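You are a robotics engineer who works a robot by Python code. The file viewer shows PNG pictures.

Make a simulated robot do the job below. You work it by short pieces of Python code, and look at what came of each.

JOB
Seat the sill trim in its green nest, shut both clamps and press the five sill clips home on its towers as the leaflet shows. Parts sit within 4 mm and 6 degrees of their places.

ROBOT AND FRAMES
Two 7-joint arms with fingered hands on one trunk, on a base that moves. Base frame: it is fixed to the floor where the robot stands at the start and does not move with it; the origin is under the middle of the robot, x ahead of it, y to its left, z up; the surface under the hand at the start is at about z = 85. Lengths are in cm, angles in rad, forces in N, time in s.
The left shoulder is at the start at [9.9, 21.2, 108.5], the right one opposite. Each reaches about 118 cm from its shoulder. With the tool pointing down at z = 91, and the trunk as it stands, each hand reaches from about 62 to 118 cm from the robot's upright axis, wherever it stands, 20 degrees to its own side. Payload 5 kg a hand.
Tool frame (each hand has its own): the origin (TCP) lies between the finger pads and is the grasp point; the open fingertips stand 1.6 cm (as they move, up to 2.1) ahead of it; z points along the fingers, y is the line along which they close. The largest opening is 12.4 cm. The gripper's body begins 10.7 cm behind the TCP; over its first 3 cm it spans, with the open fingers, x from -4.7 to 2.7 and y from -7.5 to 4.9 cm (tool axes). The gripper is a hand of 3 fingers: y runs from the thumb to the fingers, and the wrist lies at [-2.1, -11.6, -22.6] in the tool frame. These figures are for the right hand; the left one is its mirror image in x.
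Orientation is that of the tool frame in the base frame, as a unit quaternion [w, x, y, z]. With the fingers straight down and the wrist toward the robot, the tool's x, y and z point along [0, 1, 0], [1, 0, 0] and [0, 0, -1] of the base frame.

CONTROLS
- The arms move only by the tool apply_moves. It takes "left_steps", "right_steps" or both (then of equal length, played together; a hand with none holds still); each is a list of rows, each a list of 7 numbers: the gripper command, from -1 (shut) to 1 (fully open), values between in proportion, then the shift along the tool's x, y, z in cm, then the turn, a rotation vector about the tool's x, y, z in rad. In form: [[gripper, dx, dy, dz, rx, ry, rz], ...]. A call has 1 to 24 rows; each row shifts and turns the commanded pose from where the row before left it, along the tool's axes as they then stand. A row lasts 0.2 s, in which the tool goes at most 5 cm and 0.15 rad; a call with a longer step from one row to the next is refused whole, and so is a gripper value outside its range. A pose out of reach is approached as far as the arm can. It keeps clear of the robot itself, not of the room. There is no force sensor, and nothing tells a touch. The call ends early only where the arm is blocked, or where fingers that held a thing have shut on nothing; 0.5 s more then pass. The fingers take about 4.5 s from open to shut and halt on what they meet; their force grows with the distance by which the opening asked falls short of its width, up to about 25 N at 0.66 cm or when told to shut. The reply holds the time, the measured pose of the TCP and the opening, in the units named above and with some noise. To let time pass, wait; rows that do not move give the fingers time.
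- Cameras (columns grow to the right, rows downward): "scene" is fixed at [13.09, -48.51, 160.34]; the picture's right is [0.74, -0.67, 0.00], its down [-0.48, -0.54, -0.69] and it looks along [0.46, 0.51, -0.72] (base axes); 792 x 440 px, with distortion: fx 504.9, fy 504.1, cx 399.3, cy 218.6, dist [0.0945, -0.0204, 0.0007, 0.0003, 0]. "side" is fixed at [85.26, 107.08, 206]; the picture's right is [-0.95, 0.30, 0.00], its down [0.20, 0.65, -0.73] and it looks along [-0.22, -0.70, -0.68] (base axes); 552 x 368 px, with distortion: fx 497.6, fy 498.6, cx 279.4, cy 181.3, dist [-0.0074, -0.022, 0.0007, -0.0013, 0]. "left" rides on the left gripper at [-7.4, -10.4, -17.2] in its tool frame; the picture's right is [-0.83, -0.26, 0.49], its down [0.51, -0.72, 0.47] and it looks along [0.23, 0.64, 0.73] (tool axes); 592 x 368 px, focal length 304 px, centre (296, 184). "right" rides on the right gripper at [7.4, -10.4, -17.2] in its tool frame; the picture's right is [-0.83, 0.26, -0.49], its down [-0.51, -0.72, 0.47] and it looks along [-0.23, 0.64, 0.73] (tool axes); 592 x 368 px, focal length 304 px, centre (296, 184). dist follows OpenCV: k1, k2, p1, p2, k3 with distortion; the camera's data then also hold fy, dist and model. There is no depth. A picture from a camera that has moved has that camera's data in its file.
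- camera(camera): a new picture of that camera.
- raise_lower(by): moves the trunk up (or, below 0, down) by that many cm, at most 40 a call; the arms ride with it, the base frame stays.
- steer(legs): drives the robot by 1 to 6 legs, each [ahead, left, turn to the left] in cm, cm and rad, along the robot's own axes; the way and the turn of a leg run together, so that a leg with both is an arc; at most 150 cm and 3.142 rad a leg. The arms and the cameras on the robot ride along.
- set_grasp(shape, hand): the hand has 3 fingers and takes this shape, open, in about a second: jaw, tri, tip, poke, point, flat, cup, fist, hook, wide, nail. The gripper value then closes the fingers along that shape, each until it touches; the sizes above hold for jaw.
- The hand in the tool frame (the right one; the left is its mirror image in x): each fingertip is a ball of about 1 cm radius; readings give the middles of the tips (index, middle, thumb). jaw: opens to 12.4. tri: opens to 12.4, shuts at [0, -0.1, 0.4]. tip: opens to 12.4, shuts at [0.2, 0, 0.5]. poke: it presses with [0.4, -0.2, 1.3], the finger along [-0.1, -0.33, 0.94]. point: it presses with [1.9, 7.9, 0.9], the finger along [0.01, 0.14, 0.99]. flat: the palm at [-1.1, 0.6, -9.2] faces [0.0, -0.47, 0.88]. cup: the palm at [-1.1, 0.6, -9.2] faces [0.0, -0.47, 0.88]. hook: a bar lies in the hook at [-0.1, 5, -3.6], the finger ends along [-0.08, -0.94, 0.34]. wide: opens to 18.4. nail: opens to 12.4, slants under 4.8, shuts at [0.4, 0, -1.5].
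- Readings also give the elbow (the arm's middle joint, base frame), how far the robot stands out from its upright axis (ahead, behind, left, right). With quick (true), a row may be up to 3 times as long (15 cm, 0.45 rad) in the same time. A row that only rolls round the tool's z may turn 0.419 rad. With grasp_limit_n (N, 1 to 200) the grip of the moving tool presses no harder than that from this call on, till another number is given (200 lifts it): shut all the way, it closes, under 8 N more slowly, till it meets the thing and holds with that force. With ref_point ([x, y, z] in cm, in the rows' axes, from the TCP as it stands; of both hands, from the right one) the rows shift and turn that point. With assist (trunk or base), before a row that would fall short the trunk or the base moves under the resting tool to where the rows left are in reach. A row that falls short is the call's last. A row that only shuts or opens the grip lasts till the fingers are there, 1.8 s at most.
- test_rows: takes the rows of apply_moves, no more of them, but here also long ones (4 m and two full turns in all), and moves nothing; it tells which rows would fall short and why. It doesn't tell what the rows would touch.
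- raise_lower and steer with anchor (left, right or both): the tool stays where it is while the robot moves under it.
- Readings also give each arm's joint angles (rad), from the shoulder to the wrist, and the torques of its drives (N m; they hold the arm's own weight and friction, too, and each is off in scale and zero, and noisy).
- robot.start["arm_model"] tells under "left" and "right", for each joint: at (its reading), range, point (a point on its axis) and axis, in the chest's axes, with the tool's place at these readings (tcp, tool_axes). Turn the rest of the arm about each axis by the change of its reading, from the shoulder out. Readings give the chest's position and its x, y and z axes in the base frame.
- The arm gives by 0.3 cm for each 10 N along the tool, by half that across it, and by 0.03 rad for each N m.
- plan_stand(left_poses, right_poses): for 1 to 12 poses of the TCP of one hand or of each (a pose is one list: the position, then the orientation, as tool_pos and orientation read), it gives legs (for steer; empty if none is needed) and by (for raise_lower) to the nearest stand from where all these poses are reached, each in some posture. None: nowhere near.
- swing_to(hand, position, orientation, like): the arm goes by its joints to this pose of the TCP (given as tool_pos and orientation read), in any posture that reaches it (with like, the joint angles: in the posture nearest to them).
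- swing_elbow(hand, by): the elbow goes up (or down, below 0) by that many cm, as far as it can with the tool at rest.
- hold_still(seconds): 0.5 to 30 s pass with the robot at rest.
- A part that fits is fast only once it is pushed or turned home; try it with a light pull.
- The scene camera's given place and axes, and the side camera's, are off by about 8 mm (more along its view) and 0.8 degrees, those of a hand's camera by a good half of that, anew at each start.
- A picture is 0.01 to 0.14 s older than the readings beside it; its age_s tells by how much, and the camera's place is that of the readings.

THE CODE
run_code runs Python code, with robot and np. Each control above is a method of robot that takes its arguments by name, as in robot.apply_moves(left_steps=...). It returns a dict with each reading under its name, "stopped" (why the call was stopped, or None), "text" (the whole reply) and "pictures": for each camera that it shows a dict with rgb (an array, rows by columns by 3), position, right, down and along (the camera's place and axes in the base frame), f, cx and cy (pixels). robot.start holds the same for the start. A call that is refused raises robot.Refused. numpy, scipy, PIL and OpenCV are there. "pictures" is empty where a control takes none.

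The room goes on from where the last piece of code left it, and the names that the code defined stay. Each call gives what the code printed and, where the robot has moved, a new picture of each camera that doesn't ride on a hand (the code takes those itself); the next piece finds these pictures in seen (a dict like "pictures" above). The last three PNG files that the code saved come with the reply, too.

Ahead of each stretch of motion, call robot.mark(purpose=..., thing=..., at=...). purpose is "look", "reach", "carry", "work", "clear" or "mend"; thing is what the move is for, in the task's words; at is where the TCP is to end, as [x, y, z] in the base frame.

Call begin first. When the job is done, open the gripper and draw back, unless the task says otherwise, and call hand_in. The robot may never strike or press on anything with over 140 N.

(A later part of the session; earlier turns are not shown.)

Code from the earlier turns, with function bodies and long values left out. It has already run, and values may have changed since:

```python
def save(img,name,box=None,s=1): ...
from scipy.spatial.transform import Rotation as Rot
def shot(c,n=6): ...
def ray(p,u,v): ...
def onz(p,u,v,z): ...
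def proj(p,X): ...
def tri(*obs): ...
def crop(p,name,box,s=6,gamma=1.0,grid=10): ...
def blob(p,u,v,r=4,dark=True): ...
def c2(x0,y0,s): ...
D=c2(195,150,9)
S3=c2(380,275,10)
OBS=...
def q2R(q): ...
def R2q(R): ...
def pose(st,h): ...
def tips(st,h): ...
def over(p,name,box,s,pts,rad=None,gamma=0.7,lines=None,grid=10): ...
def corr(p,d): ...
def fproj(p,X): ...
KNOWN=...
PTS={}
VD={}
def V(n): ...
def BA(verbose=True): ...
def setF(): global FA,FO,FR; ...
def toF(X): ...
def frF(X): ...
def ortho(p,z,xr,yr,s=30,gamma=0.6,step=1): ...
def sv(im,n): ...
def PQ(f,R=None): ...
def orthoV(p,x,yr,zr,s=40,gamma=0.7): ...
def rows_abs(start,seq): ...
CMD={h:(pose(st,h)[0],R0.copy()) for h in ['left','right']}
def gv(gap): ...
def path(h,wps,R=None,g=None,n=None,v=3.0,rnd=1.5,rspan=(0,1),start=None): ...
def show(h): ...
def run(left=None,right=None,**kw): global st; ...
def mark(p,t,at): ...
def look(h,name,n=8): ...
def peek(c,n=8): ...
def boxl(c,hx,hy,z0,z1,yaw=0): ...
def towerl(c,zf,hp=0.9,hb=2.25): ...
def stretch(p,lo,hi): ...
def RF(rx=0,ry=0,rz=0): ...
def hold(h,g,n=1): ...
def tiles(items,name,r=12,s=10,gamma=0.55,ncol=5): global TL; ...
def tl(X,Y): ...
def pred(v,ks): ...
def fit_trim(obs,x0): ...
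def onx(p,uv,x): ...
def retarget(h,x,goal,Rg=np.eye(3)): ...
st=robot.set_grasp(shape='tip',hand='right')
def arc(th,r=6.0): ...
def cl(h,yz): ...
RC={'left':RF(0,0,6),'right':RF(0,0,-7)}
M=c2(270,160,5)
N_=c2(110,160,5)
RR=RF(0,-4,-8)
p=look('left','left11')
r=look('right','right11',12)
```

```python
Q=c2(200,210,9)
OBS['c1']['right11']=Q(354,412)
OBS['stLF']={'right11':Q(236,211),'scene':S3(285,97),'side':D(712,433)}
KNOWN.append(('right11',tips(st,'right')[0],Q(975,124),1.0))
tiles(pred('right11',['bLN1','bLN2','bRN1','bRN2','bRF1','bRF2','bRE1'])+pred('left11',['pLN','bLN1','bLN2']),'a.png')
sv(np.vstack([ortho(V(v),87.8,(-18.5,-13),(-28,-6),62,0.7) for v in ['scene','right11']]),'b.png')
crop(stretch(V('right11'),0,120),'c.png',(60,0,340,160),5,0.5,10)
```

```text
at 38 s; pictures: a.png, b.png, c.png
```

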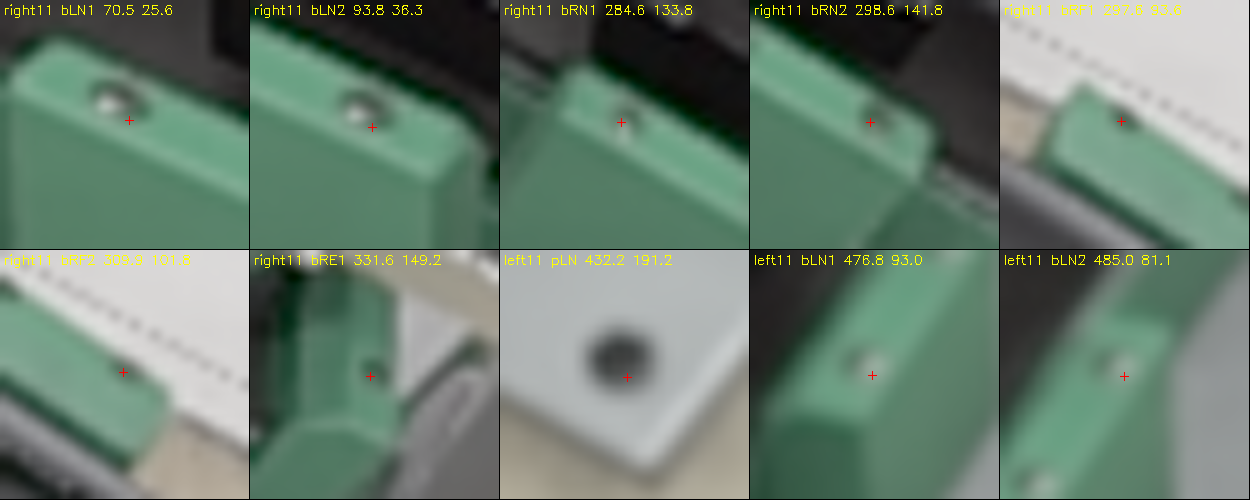

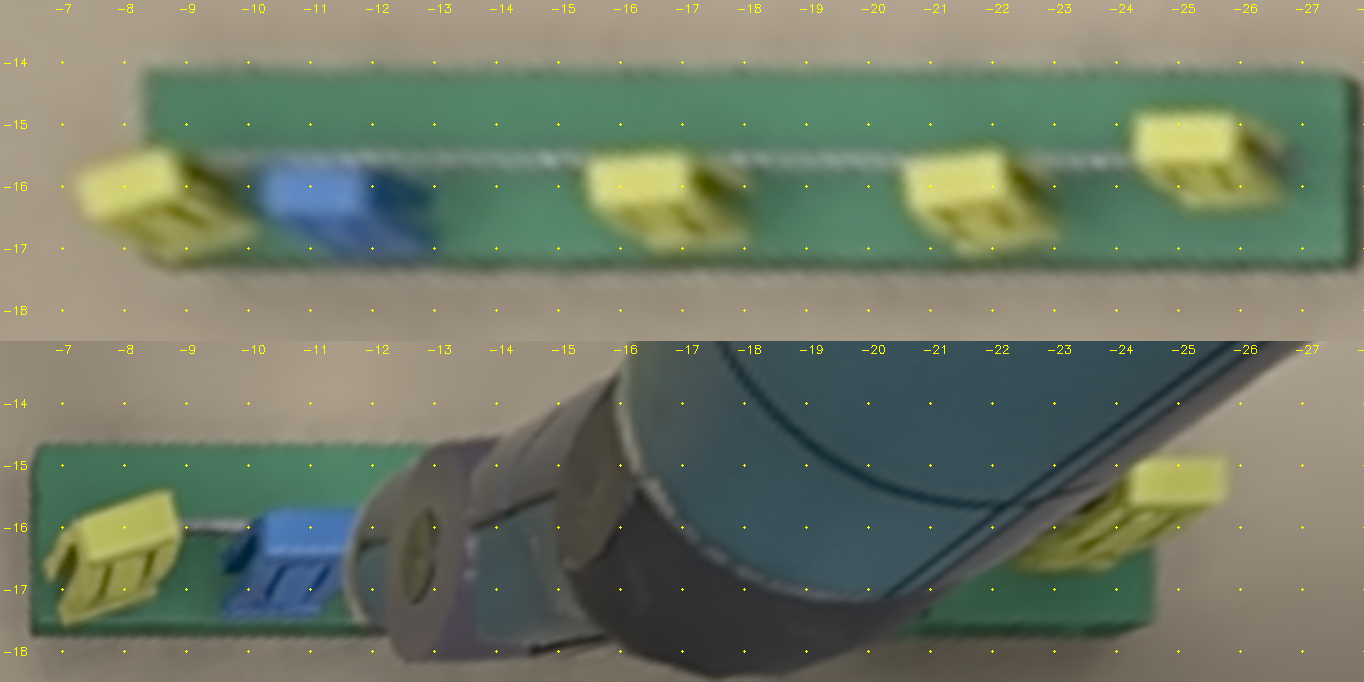

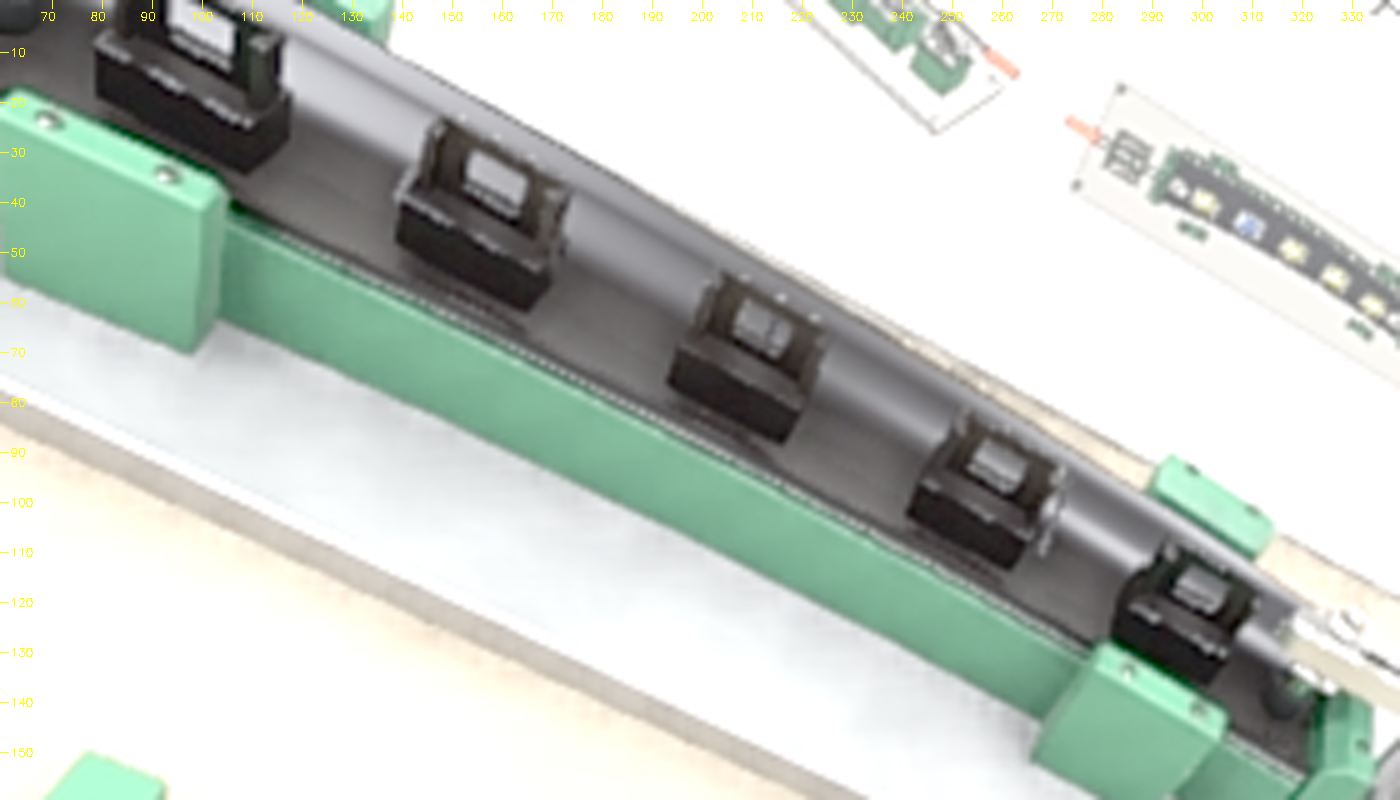

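```python
for k,a in zip(['bLN1','bLN2','bRN1','bRN2','bRF1','bRF2','bRE1'],[(117,102),(364,110),(630,122),(879,118),(1127,118),(127,371),(375,373)]): OBS[k]['right11']=tl(*a)
for k,a in zip(['pLN','bLN1','bLN2'],[(620,360),(868,364),(1118,364)]): OBS[k]['left11']=tl(*a)
BA(False);setF();print(FO,np.degrees(FA))
for k in PTS:
    if k[0] in 'bcs': print(k,toF(PTS[k]))
for v in ['right7','right11','left7','left11']: print(v,VD[v][:3],np.degrees(VD[v][3:]))
sv(np.vstack([ortho(stretch(V(v),0,90),90.5,(-1.5,2),(-12.5,12.5),55,0.5) for v in ['left7','right7','right11','left6','right6','left11']]),'a.png')
sv(np.vstack([ortho(V(v),87.8,(-18.5,-13),(-28,-6),62,0.7) for v in ['scene','right11']]),'b.png')
sv(np.vstack([orthoV(stretch(V('right11'),0,90),x_,(-12.5,12.5),(87,92),55,0.5) for x_ in (0,0.35)]),'c.png')
```

```text
cost 31.06885041789453
scene [ 0.81  0.78 -1.12] [-0.69 -0.1   0.03]
side [ 0.07 -0.04  1.13] [0.49 0.14 0.21]
left [-0.02 -0.11  0.24] [-0.28 -0.36 -0.53]
right [-0.18 -0.01  0.25] [-0.26 -0.13  0.06]
[64.39 -8.86  0.  ] -18.290979217266166
bRN1 [-2.47 -9.08 89.38]
bRN2 [ -2.57 -10.75  89.4 ]
bRF1 [ 3.69 -9.23 90.4 ]
bRF2 [  3.54 -10.9   90.37]
bRE1 [ -0.99 -14.86  89.35]
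bLN1 [-2.93 10.7  89.36]
bLN2 [-2.77  9.02 89.37]
bLF1 [ 3.98 10.86 90.32]
bLF2 [ 4.04  9.2  90.39]
c1 [-15.95  -8.02  87.89]
c2 [-16.02 -10.99  87.89]
c3 [-15.81 -16.22  87.89]
c4 [-15.83 -21.38  87.89]
bRE2 [  1.34 -14.85  89.4 ]
stLF [-13.47  -7.01  85.9 ]
right7 [0.06 0.03 0.01] [-0.03  0.11 -0.04]
right11 [ 0.01 -0.    0.03] [-0.01  0.03 -0.02]
left7 [-0.02  0.01  0.01] [-0.02 -0.05  0.01]
left11 [ 0.02  0.04 -0.01] [-0.08  0.03  0.02]
at 38 s; pictures: a.png, b.png, c.png
```

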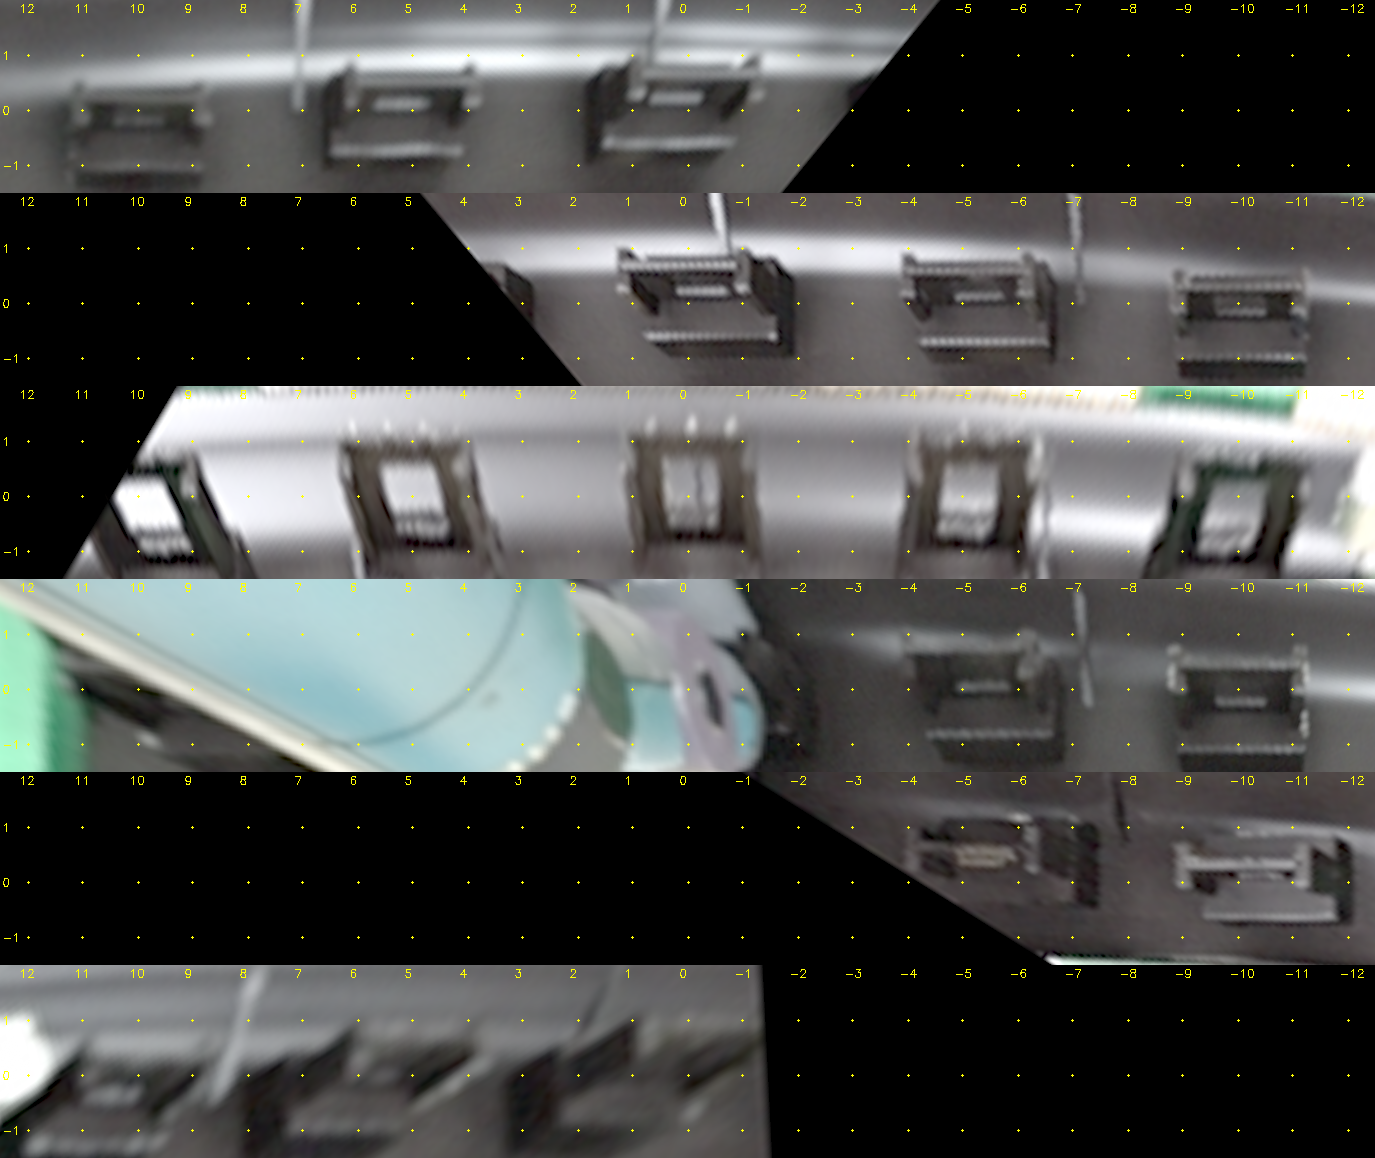

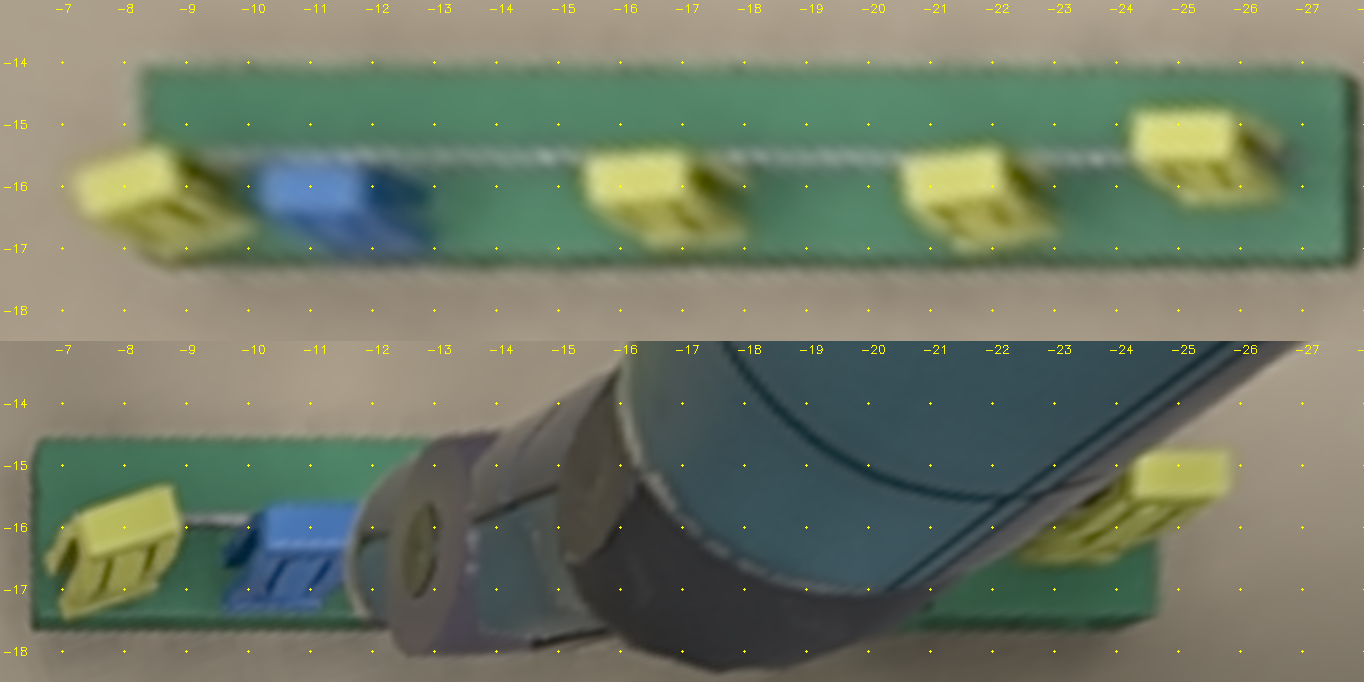

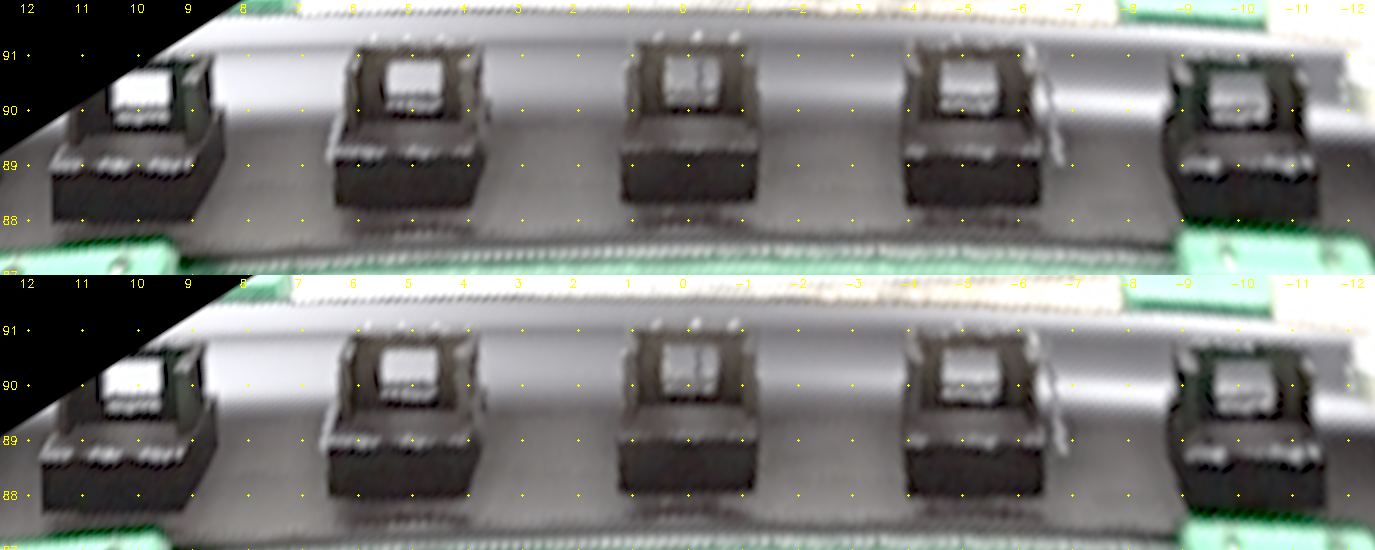

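```python
TOW={1:(0.05,9.98),2:(0.39,5.0),3:(0.5,-0.02),4:(0.42,-5.08),5:(0.12,-10.03)}
CL={'b':(-16.02,-10.99,1),1:(-15.95,-8.02,18),3:(-15.81,-16.22,3),4:(-15.83,-21.38,8),5:(-15.15,-25.0,2)}
MID=np.array([0.19,-0.07,0.4])
def err(h='right'): return pose(st,h)[0]-CMD[h][0]
def clipl(c,R=np.eye(3)):
    # c = centre of top, fixture frame
    top=np.array([(-.37,-.8,0),(.37,-.8,0),(.37,.8,0),(-.37,.8,0),(-.37,-.8,0)])
    bot=np.array([(-.52,-.8,-1.9),(.52,-.8,-1.9),(.52,.8,-1.9),(-.52,.8,-1.9),(-.52,-.8,-1.9)])
    f=lambda X:frF(X@R.T+np.array(c))
    return [f(top),f(bot[2:])]+[f(np.array([top[i],bot[i]])) for i in (0,2,3)]
def Rz(d): return Rot.from_euler('z',d,degrees=True).as_matrix()
c=CL['b'];Rg=RF(0,-4,c[2]-8)
pg=frF((c[0],c[1],87.2))-Rg@MID-err()
mark('reach','blue sill clip',pg)
run(right=path('right',[pg+[0,0,2.5],pg],Rg,n=6,rnd=.4,rspan=(0,.5)))
r=look('right','right12')
over(r,'a.png',(230,195,340,295),10,tips(st,'right')[[0,2]],1,lines=clipl((c[0],c[1],87.89),Rz(c[2]))+clipl((-15.95,-8.02,87.89),Rz(18)))
```

```text
right t 40.1 F [-15.96 -11.17  87.57] err [-0.04 -0.21 -0.04] rot [ 0.07 -0.02 -0.12] gap 2.22 stop None
  tips [[0.18, 2.17, 0.46], [-1.3, -0.45, -5.65], [0.07, -2.29, 0.33]] F [[-13.76, -11.26, 87.26], [-16.97, -12.39, 93.17], [-18.2, -10.82, 87.08]] tq [22.51, 2.04, 19.88, -0.64, -1.1, 0.04, 0.33]
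at 40 s; pictures: scene, side, a.png
```

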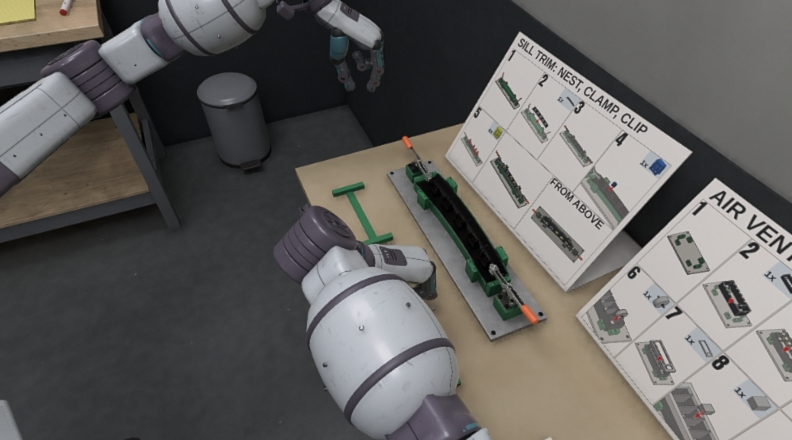

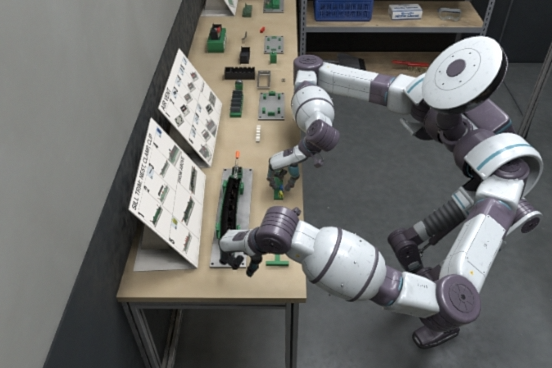

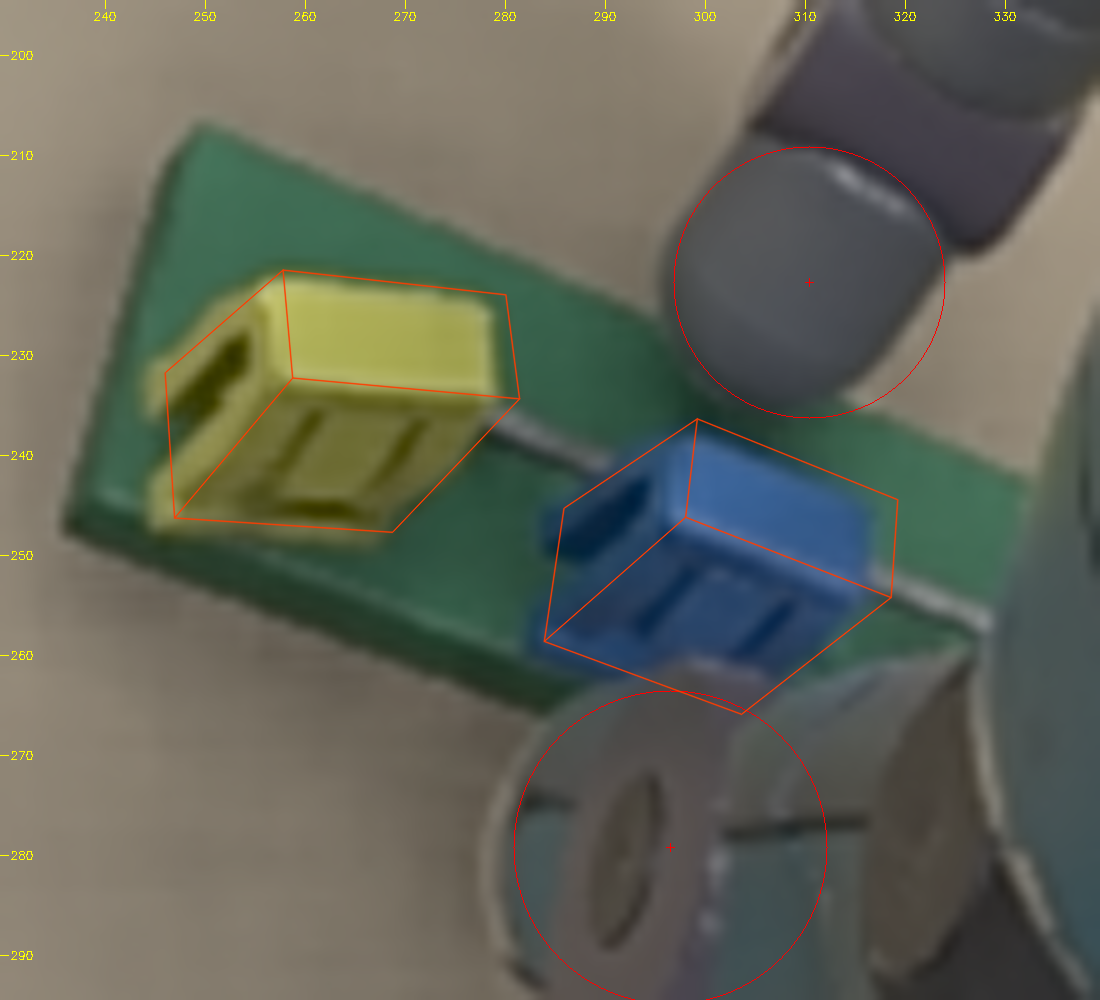

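```python
run(right=hold('right',-1),grasp_limit_n=15)
r=look('right','right13')
over(r,'a.png',(230,195,340,295),10,tips(st,'right')[[0,2]],1,lines=clipl((c[0],c[1],87.89),Rz(c[2]))+clipl((-15.95,-8.02,87.89),Rz(18)))
```

```text
right t 41.6 F [-15.95 -11.18  87.57] err [-0.03 -0.22 -0.04] rot [ 0.07 -0.02 -0.12] gap 0.62 stop None
  tips [[0.32, 1.08, 0.5], [-1.3, -0.46, -6.37], [-0.01, -1.49, 0.27]] F [[-14.81, -10.99, 87.15], [-17.01, -12.39, 93.89], [-17.41, -11.0, 87.2]] tq [22.69, 1.72, 20.73, -0.32, -1.07, 0.13, 0.45]
at 42 s; pictures: scene, side, a.png
```

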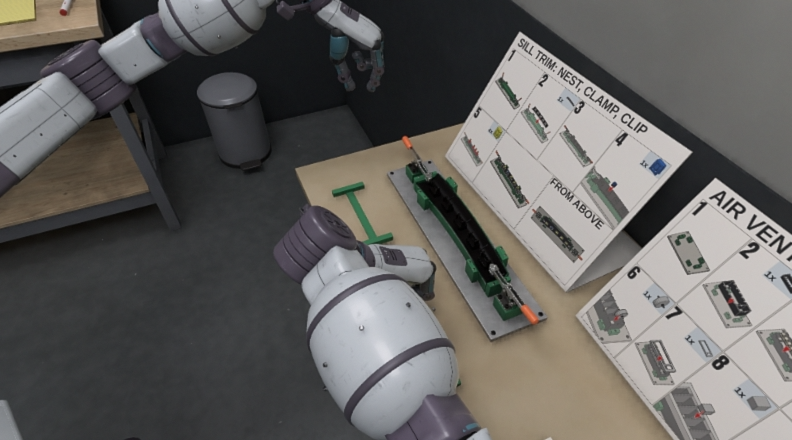

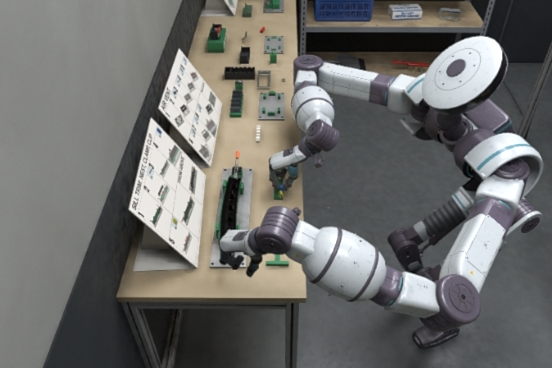

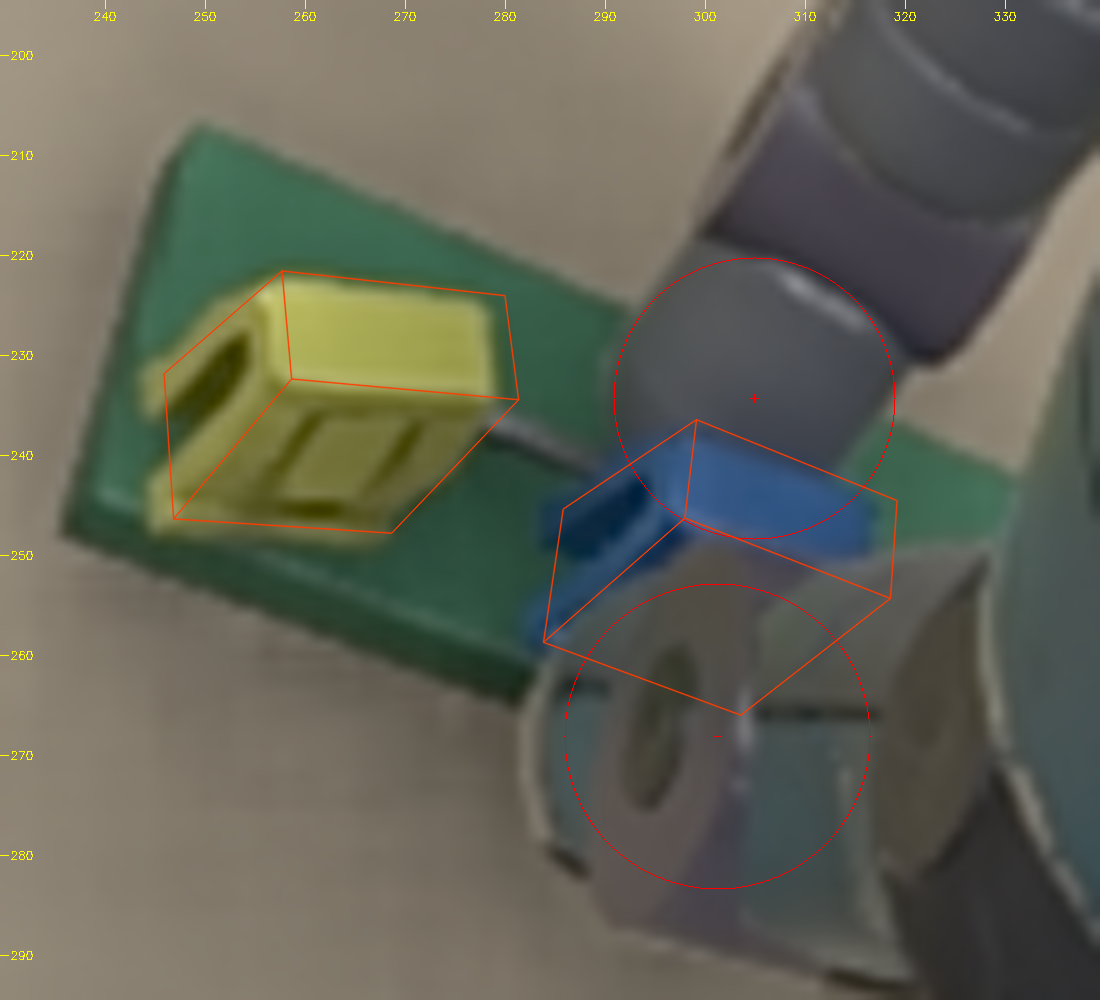

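```python
def inhand(topF,yaw):
    p,R=pose(st,'right');return R.T@(frF(topF)-p),R.T@FR@Rz(yaw)
HO,HR=inhand((c[0],c[1],87.89),c[2])
def goal(topF,Rc=np.eye(3)):
    R=FR@Rc@HR.T;return frF(topF)-R@HO-E0,R
def clipnow():
    p,R=pose(st,'right');return toF(p+R@HO),FR.T@R@HR
E0=err()
t=TOW[2];pg,Rg=goal((t[0],t[1],93.7))
mark('carry','blue sill clip',pg-[0,0,2.2])
p0=CMD['right'][0]
run(right=path('right',[p0+[0,0,6],pg+[0,0,2]+FR@[-1.5,-1.5,0],pg],Rg,n=16))
r=look('right','right14',12);p=look('left','left14',12)
def tw(t): return boxl(t,.75,1.22,88.7,89.55)+boxl((t[0],t[1]-1.1),.35,.12,89.55,90.75)+boxl((t[0],t[1]+1.1),.35,.12,89.55,90.75)
print(clipnow())
a=over(r,'a.png',(210,205,340,305),10,None,gamma=.45,lines=clipl(*clipnow())+tw(TOW[2])+tw(TOW[1]))
crop(r,'b.png',(210,205,340,305),10,gamma=.45)
a=over(p,'c.png',(440,0,510,90),10,None,gamma=.45,lines=clipl(*clipnow())+tw(TOW[2]))
sv(np.hstack([a,crop(p,'c.png',(440,0,510,90),10,gamma=.45)]),'c.png')
```

```text
right t 45.3 F [ 0.58  4.93 93.28] err [ 0.1  -0.11 -0.14] rot [ 0.03 -0.    0.08] gap 0.55 stop None
  tips [[0.29, 1.18, 0.47], [-1.2, -0.32, -7.1], [0.01, -1.48, 0.37]] F [[1.82, 5.05, 92.9], [-0.4, 3.81, 100.33], [-0.85, 5.14, 92.81]] tq [31.43, 0.81, 22.42, 0.01, -1.15, -0.43, 0.44]
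(array([ 0.51,  5.11, 93.6 ]), array([[ 1., -0., -0.],
       [ 0.,  1., -0.],
       [ 0.,  0.,  1.]]))
at 45 s; pictures: scene, side, a.png, b.png, c.png
```

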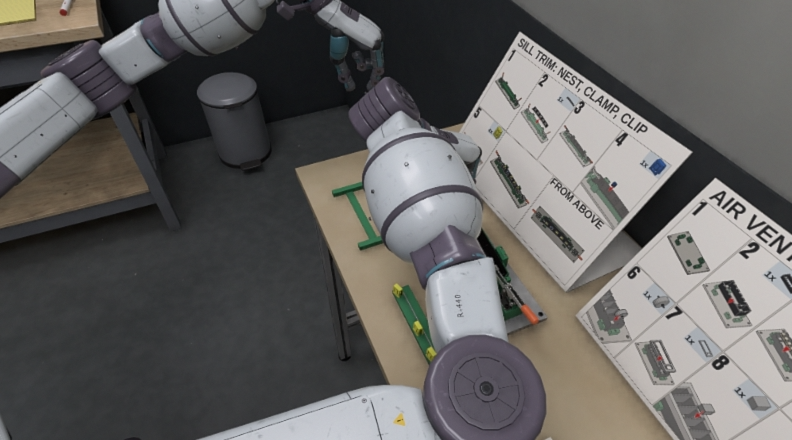

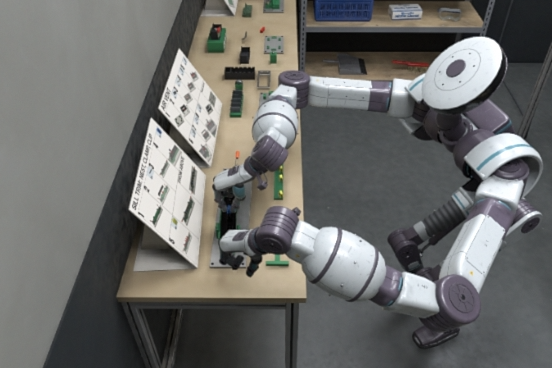

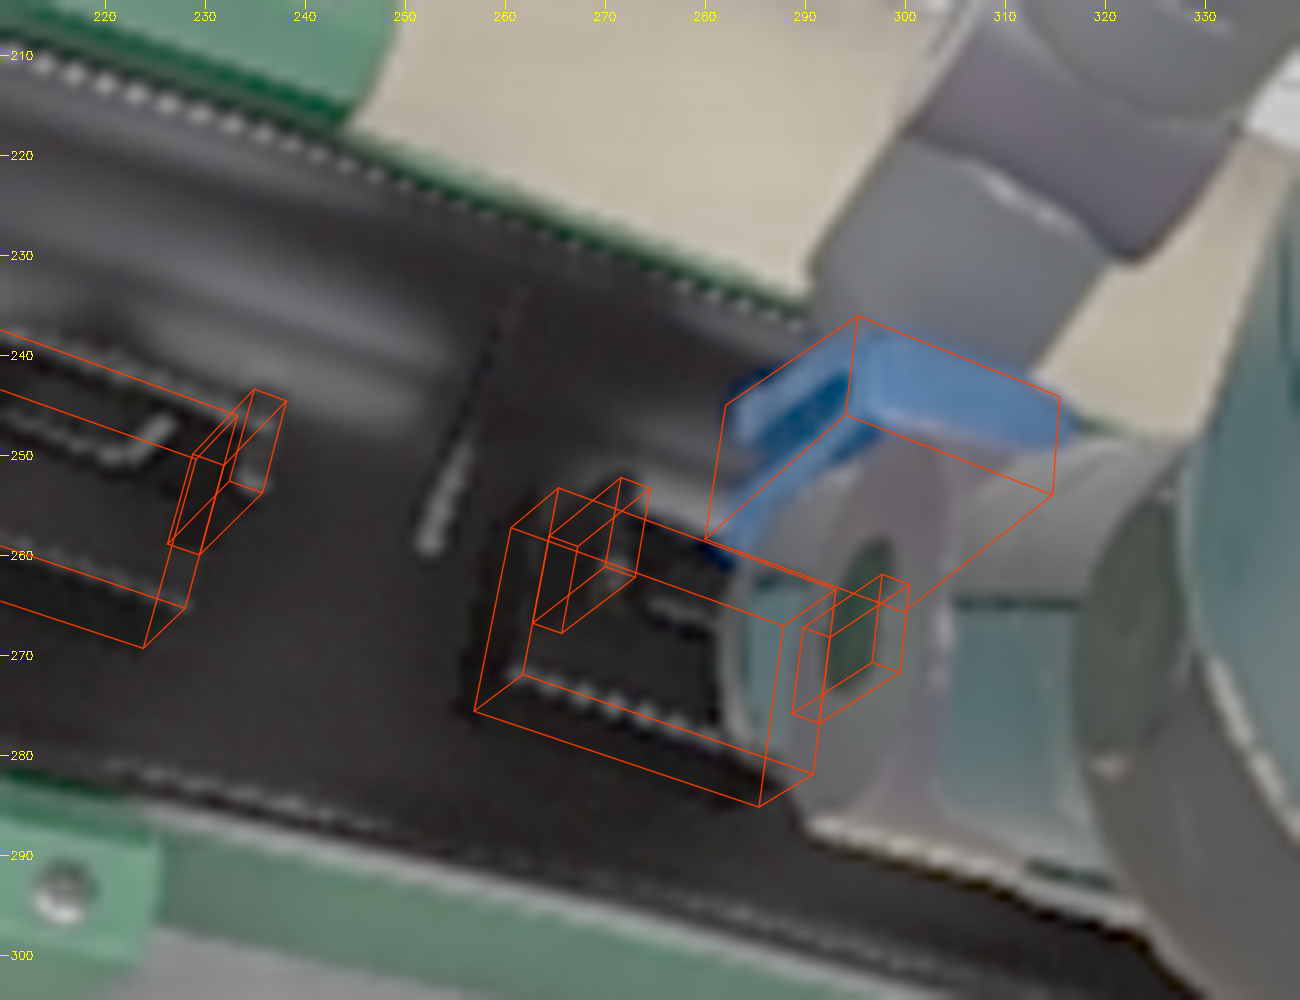

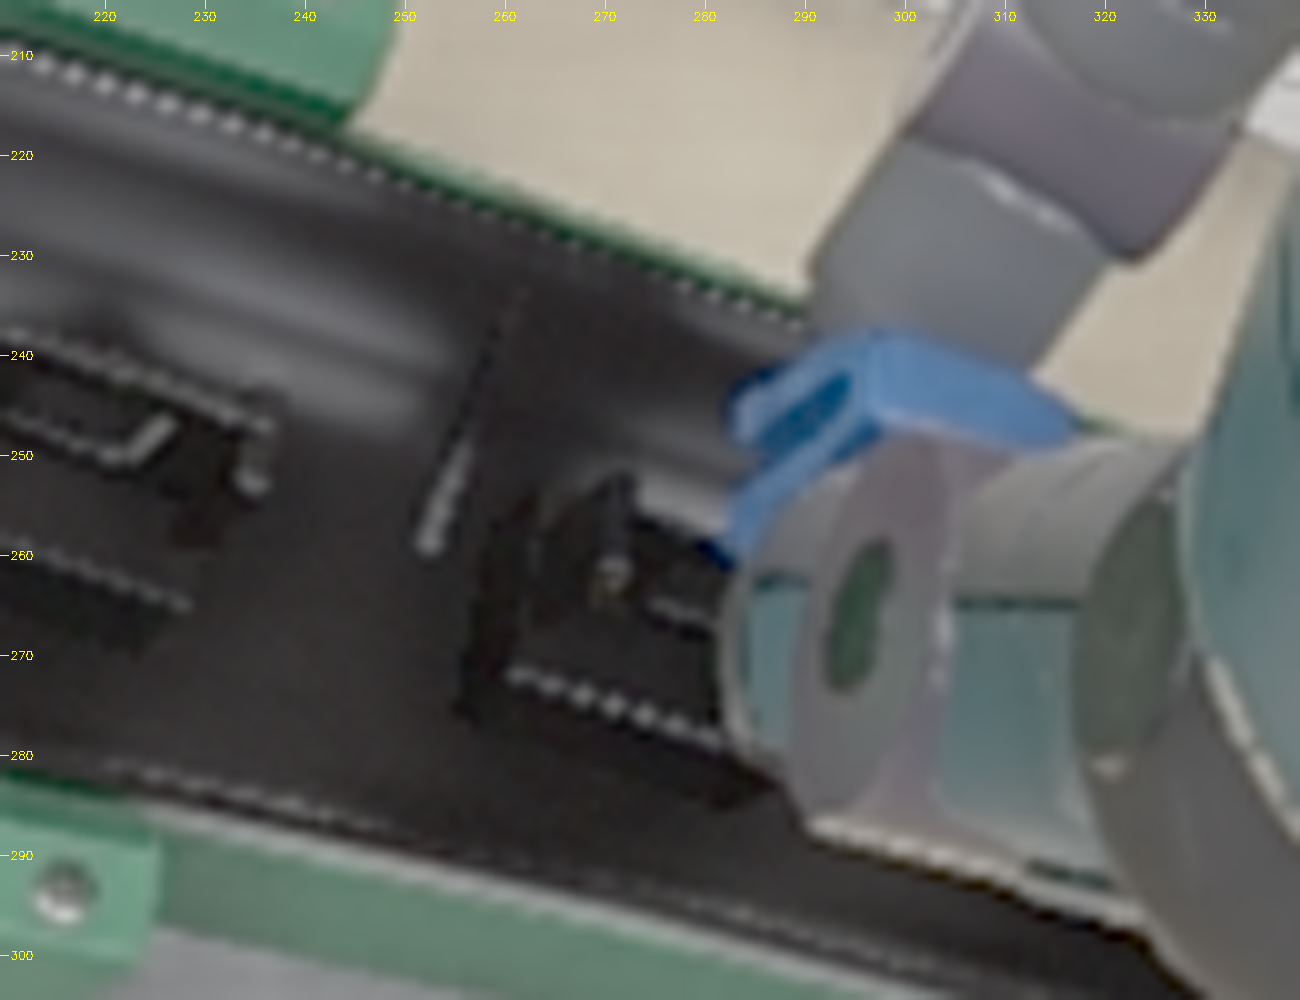

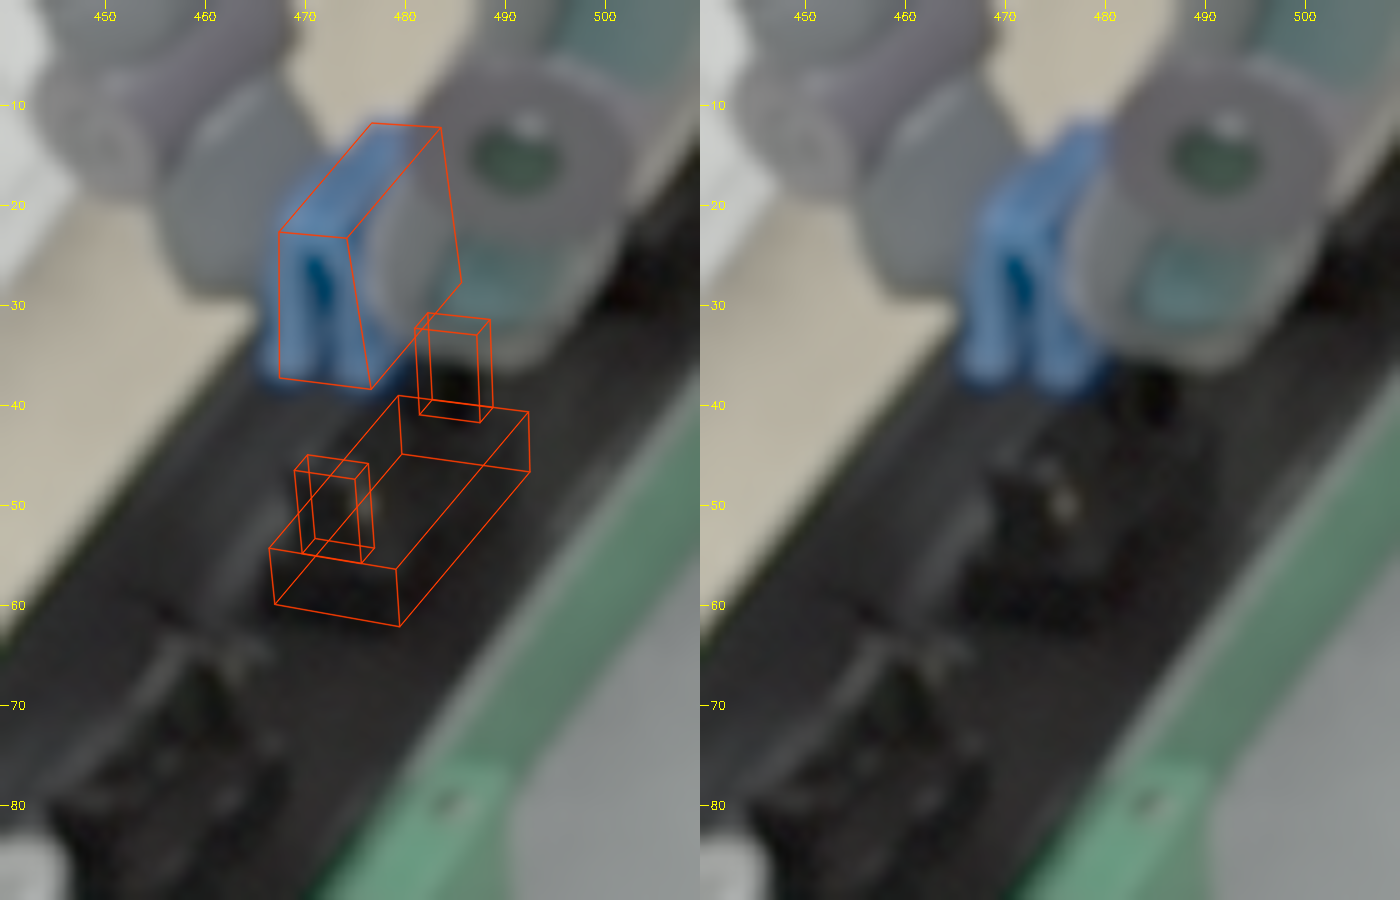

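```python
def rel(d,n=3,R=None,g=None,**kw): run(right=path('right',[CMD['right'][0]+FR@np.array(x,float) for x in np.atleast_2d(d)],R,g,n=n,rnd=.1),**kw)
def both(k,name='a.png',wire=True):
    global rr,ll
    rr=peek('right',10);ll=corr(peek('left',10),VD['left11']);cn=clipnow();print('clip',cn[0])
    ln=clipl(*cn)+tw(TOW[k])
    u,v=fproj(ll,frF((*TOW[k],91)))[0];u=int(np.clip(u,30,562));v=int(max(v,32))
    bl=(u-30,v-32,u+30,v+28);br=(250,228,330,288)
    top=np.hstack([crop(rr,name,br,9,.45),crop(ll,name,bl,9,.45)])
    bot=np.hstack([over(rr,name,br,9,None,gamma=.45,lines=ln),over(ll,name,bl,9,None,gamma=.45,lines=ln)])
    sv(np.vstack([top,bot]) if wire else top,name)
rel([(-.08,.03,-.5),(-.08,.03,-1.25)],4)
both(2)
```

```text
right t 46.5 F [ 0.3   4.89 92.18] err [-0.1  -0.18  0.01] rot [ 0.13 -0.08 -0.08] gap 0.6 stop None
  tips [[0.29, 1.18, 0.47], [-1.2, -0.32, -7.1], [0.07, -1.34, 0.33]] F [[1.54, 5.0, 91.8], [-0.69, 3.76, 99.23], [-0.99, 5.15, 91.76]] tq [31.86, 0.8, 23.48, -0.34, -1.04, -0.13, 0.41]
clip [ 0.23  5.07 92.5 ]
at 46 s; pictures: scene, side, a.png
```

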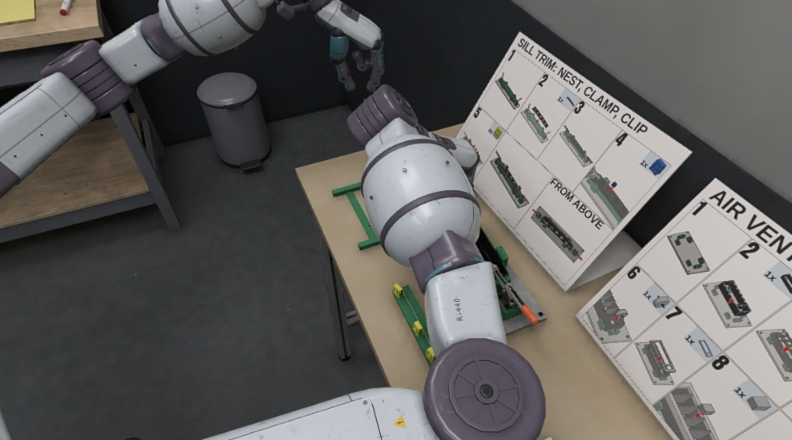

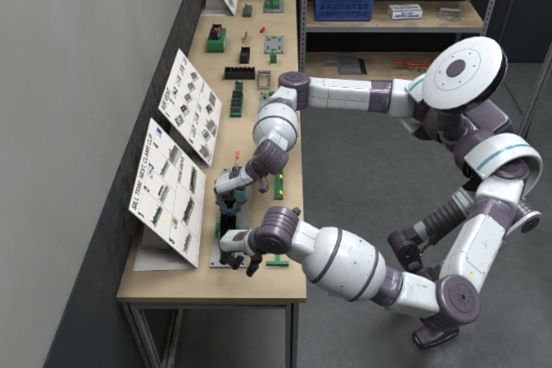

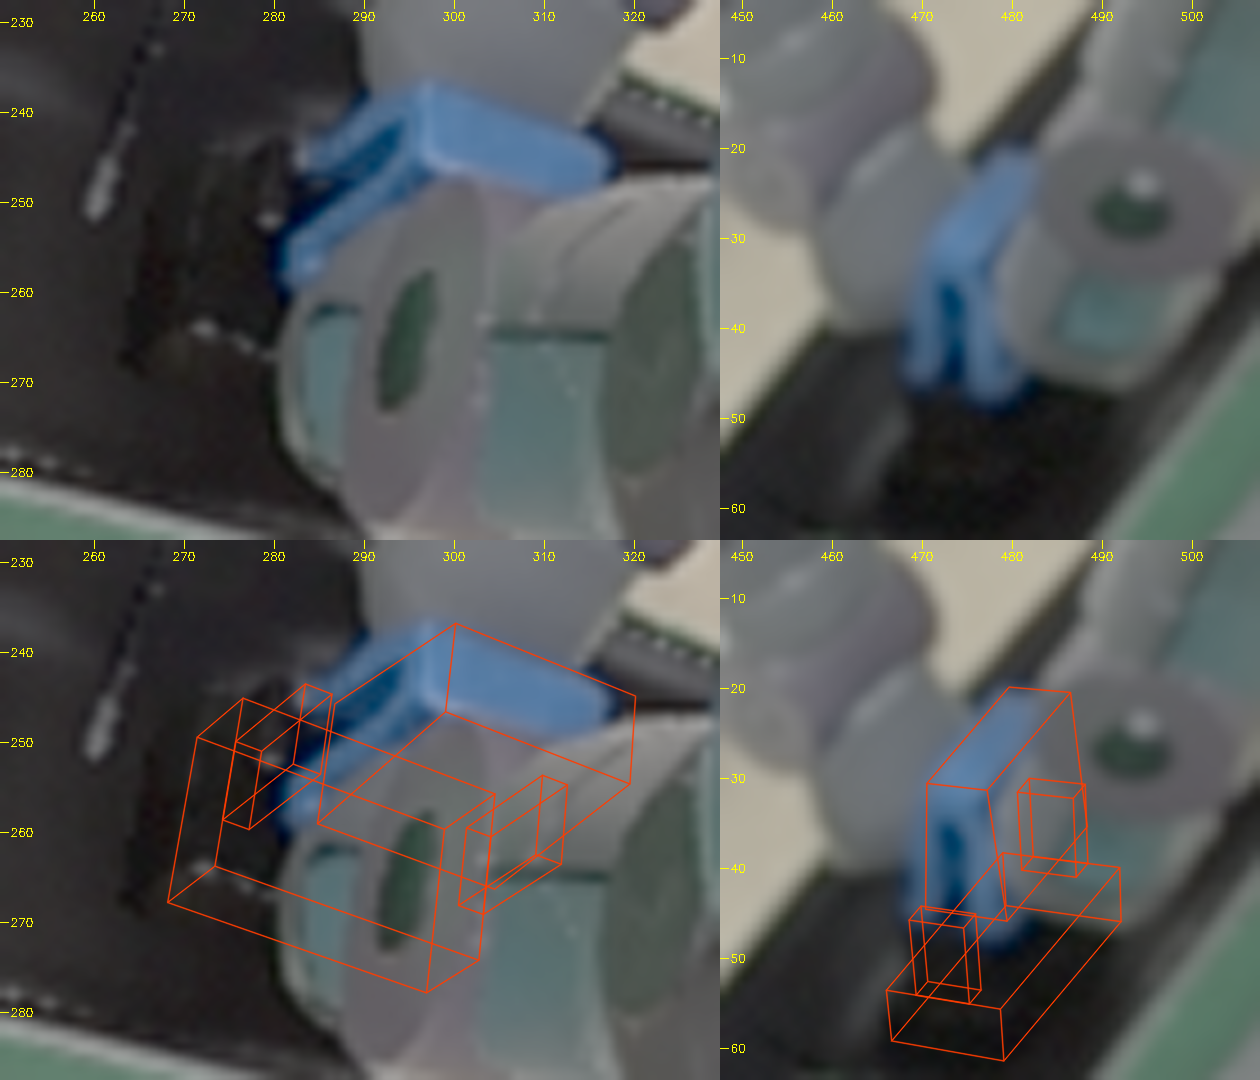

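```python
mark('work','blue sill clip',CMD['right'][0]-[0,0,1.3])
rel([(.06,0,-.2),(.06,0,-1.2)],4)
both(2)
```

```text
right t 47.6 F [ 0.42  5.   91.36] err [-0.04 -0.06  0.39] rot [ 0.21 -0.15  0.08] gap 0.62 stop None
  tips [[0.29, 1.18, 0.47], [-1.2, -0.32, -7.1], [0.07, -1.34, 0.33]] F [[1.66, 5.12, 90.98], [-0.58, 3.86, 98.41], [-0.87, 5.26, 90.94]] tq [28.89, 1.51, 19.48, -0.05, -0.27, 0.36, 0.32]
clip [ 0.35  5.18 91.68]
at 48 s; pictures: scene, side, a.png
```

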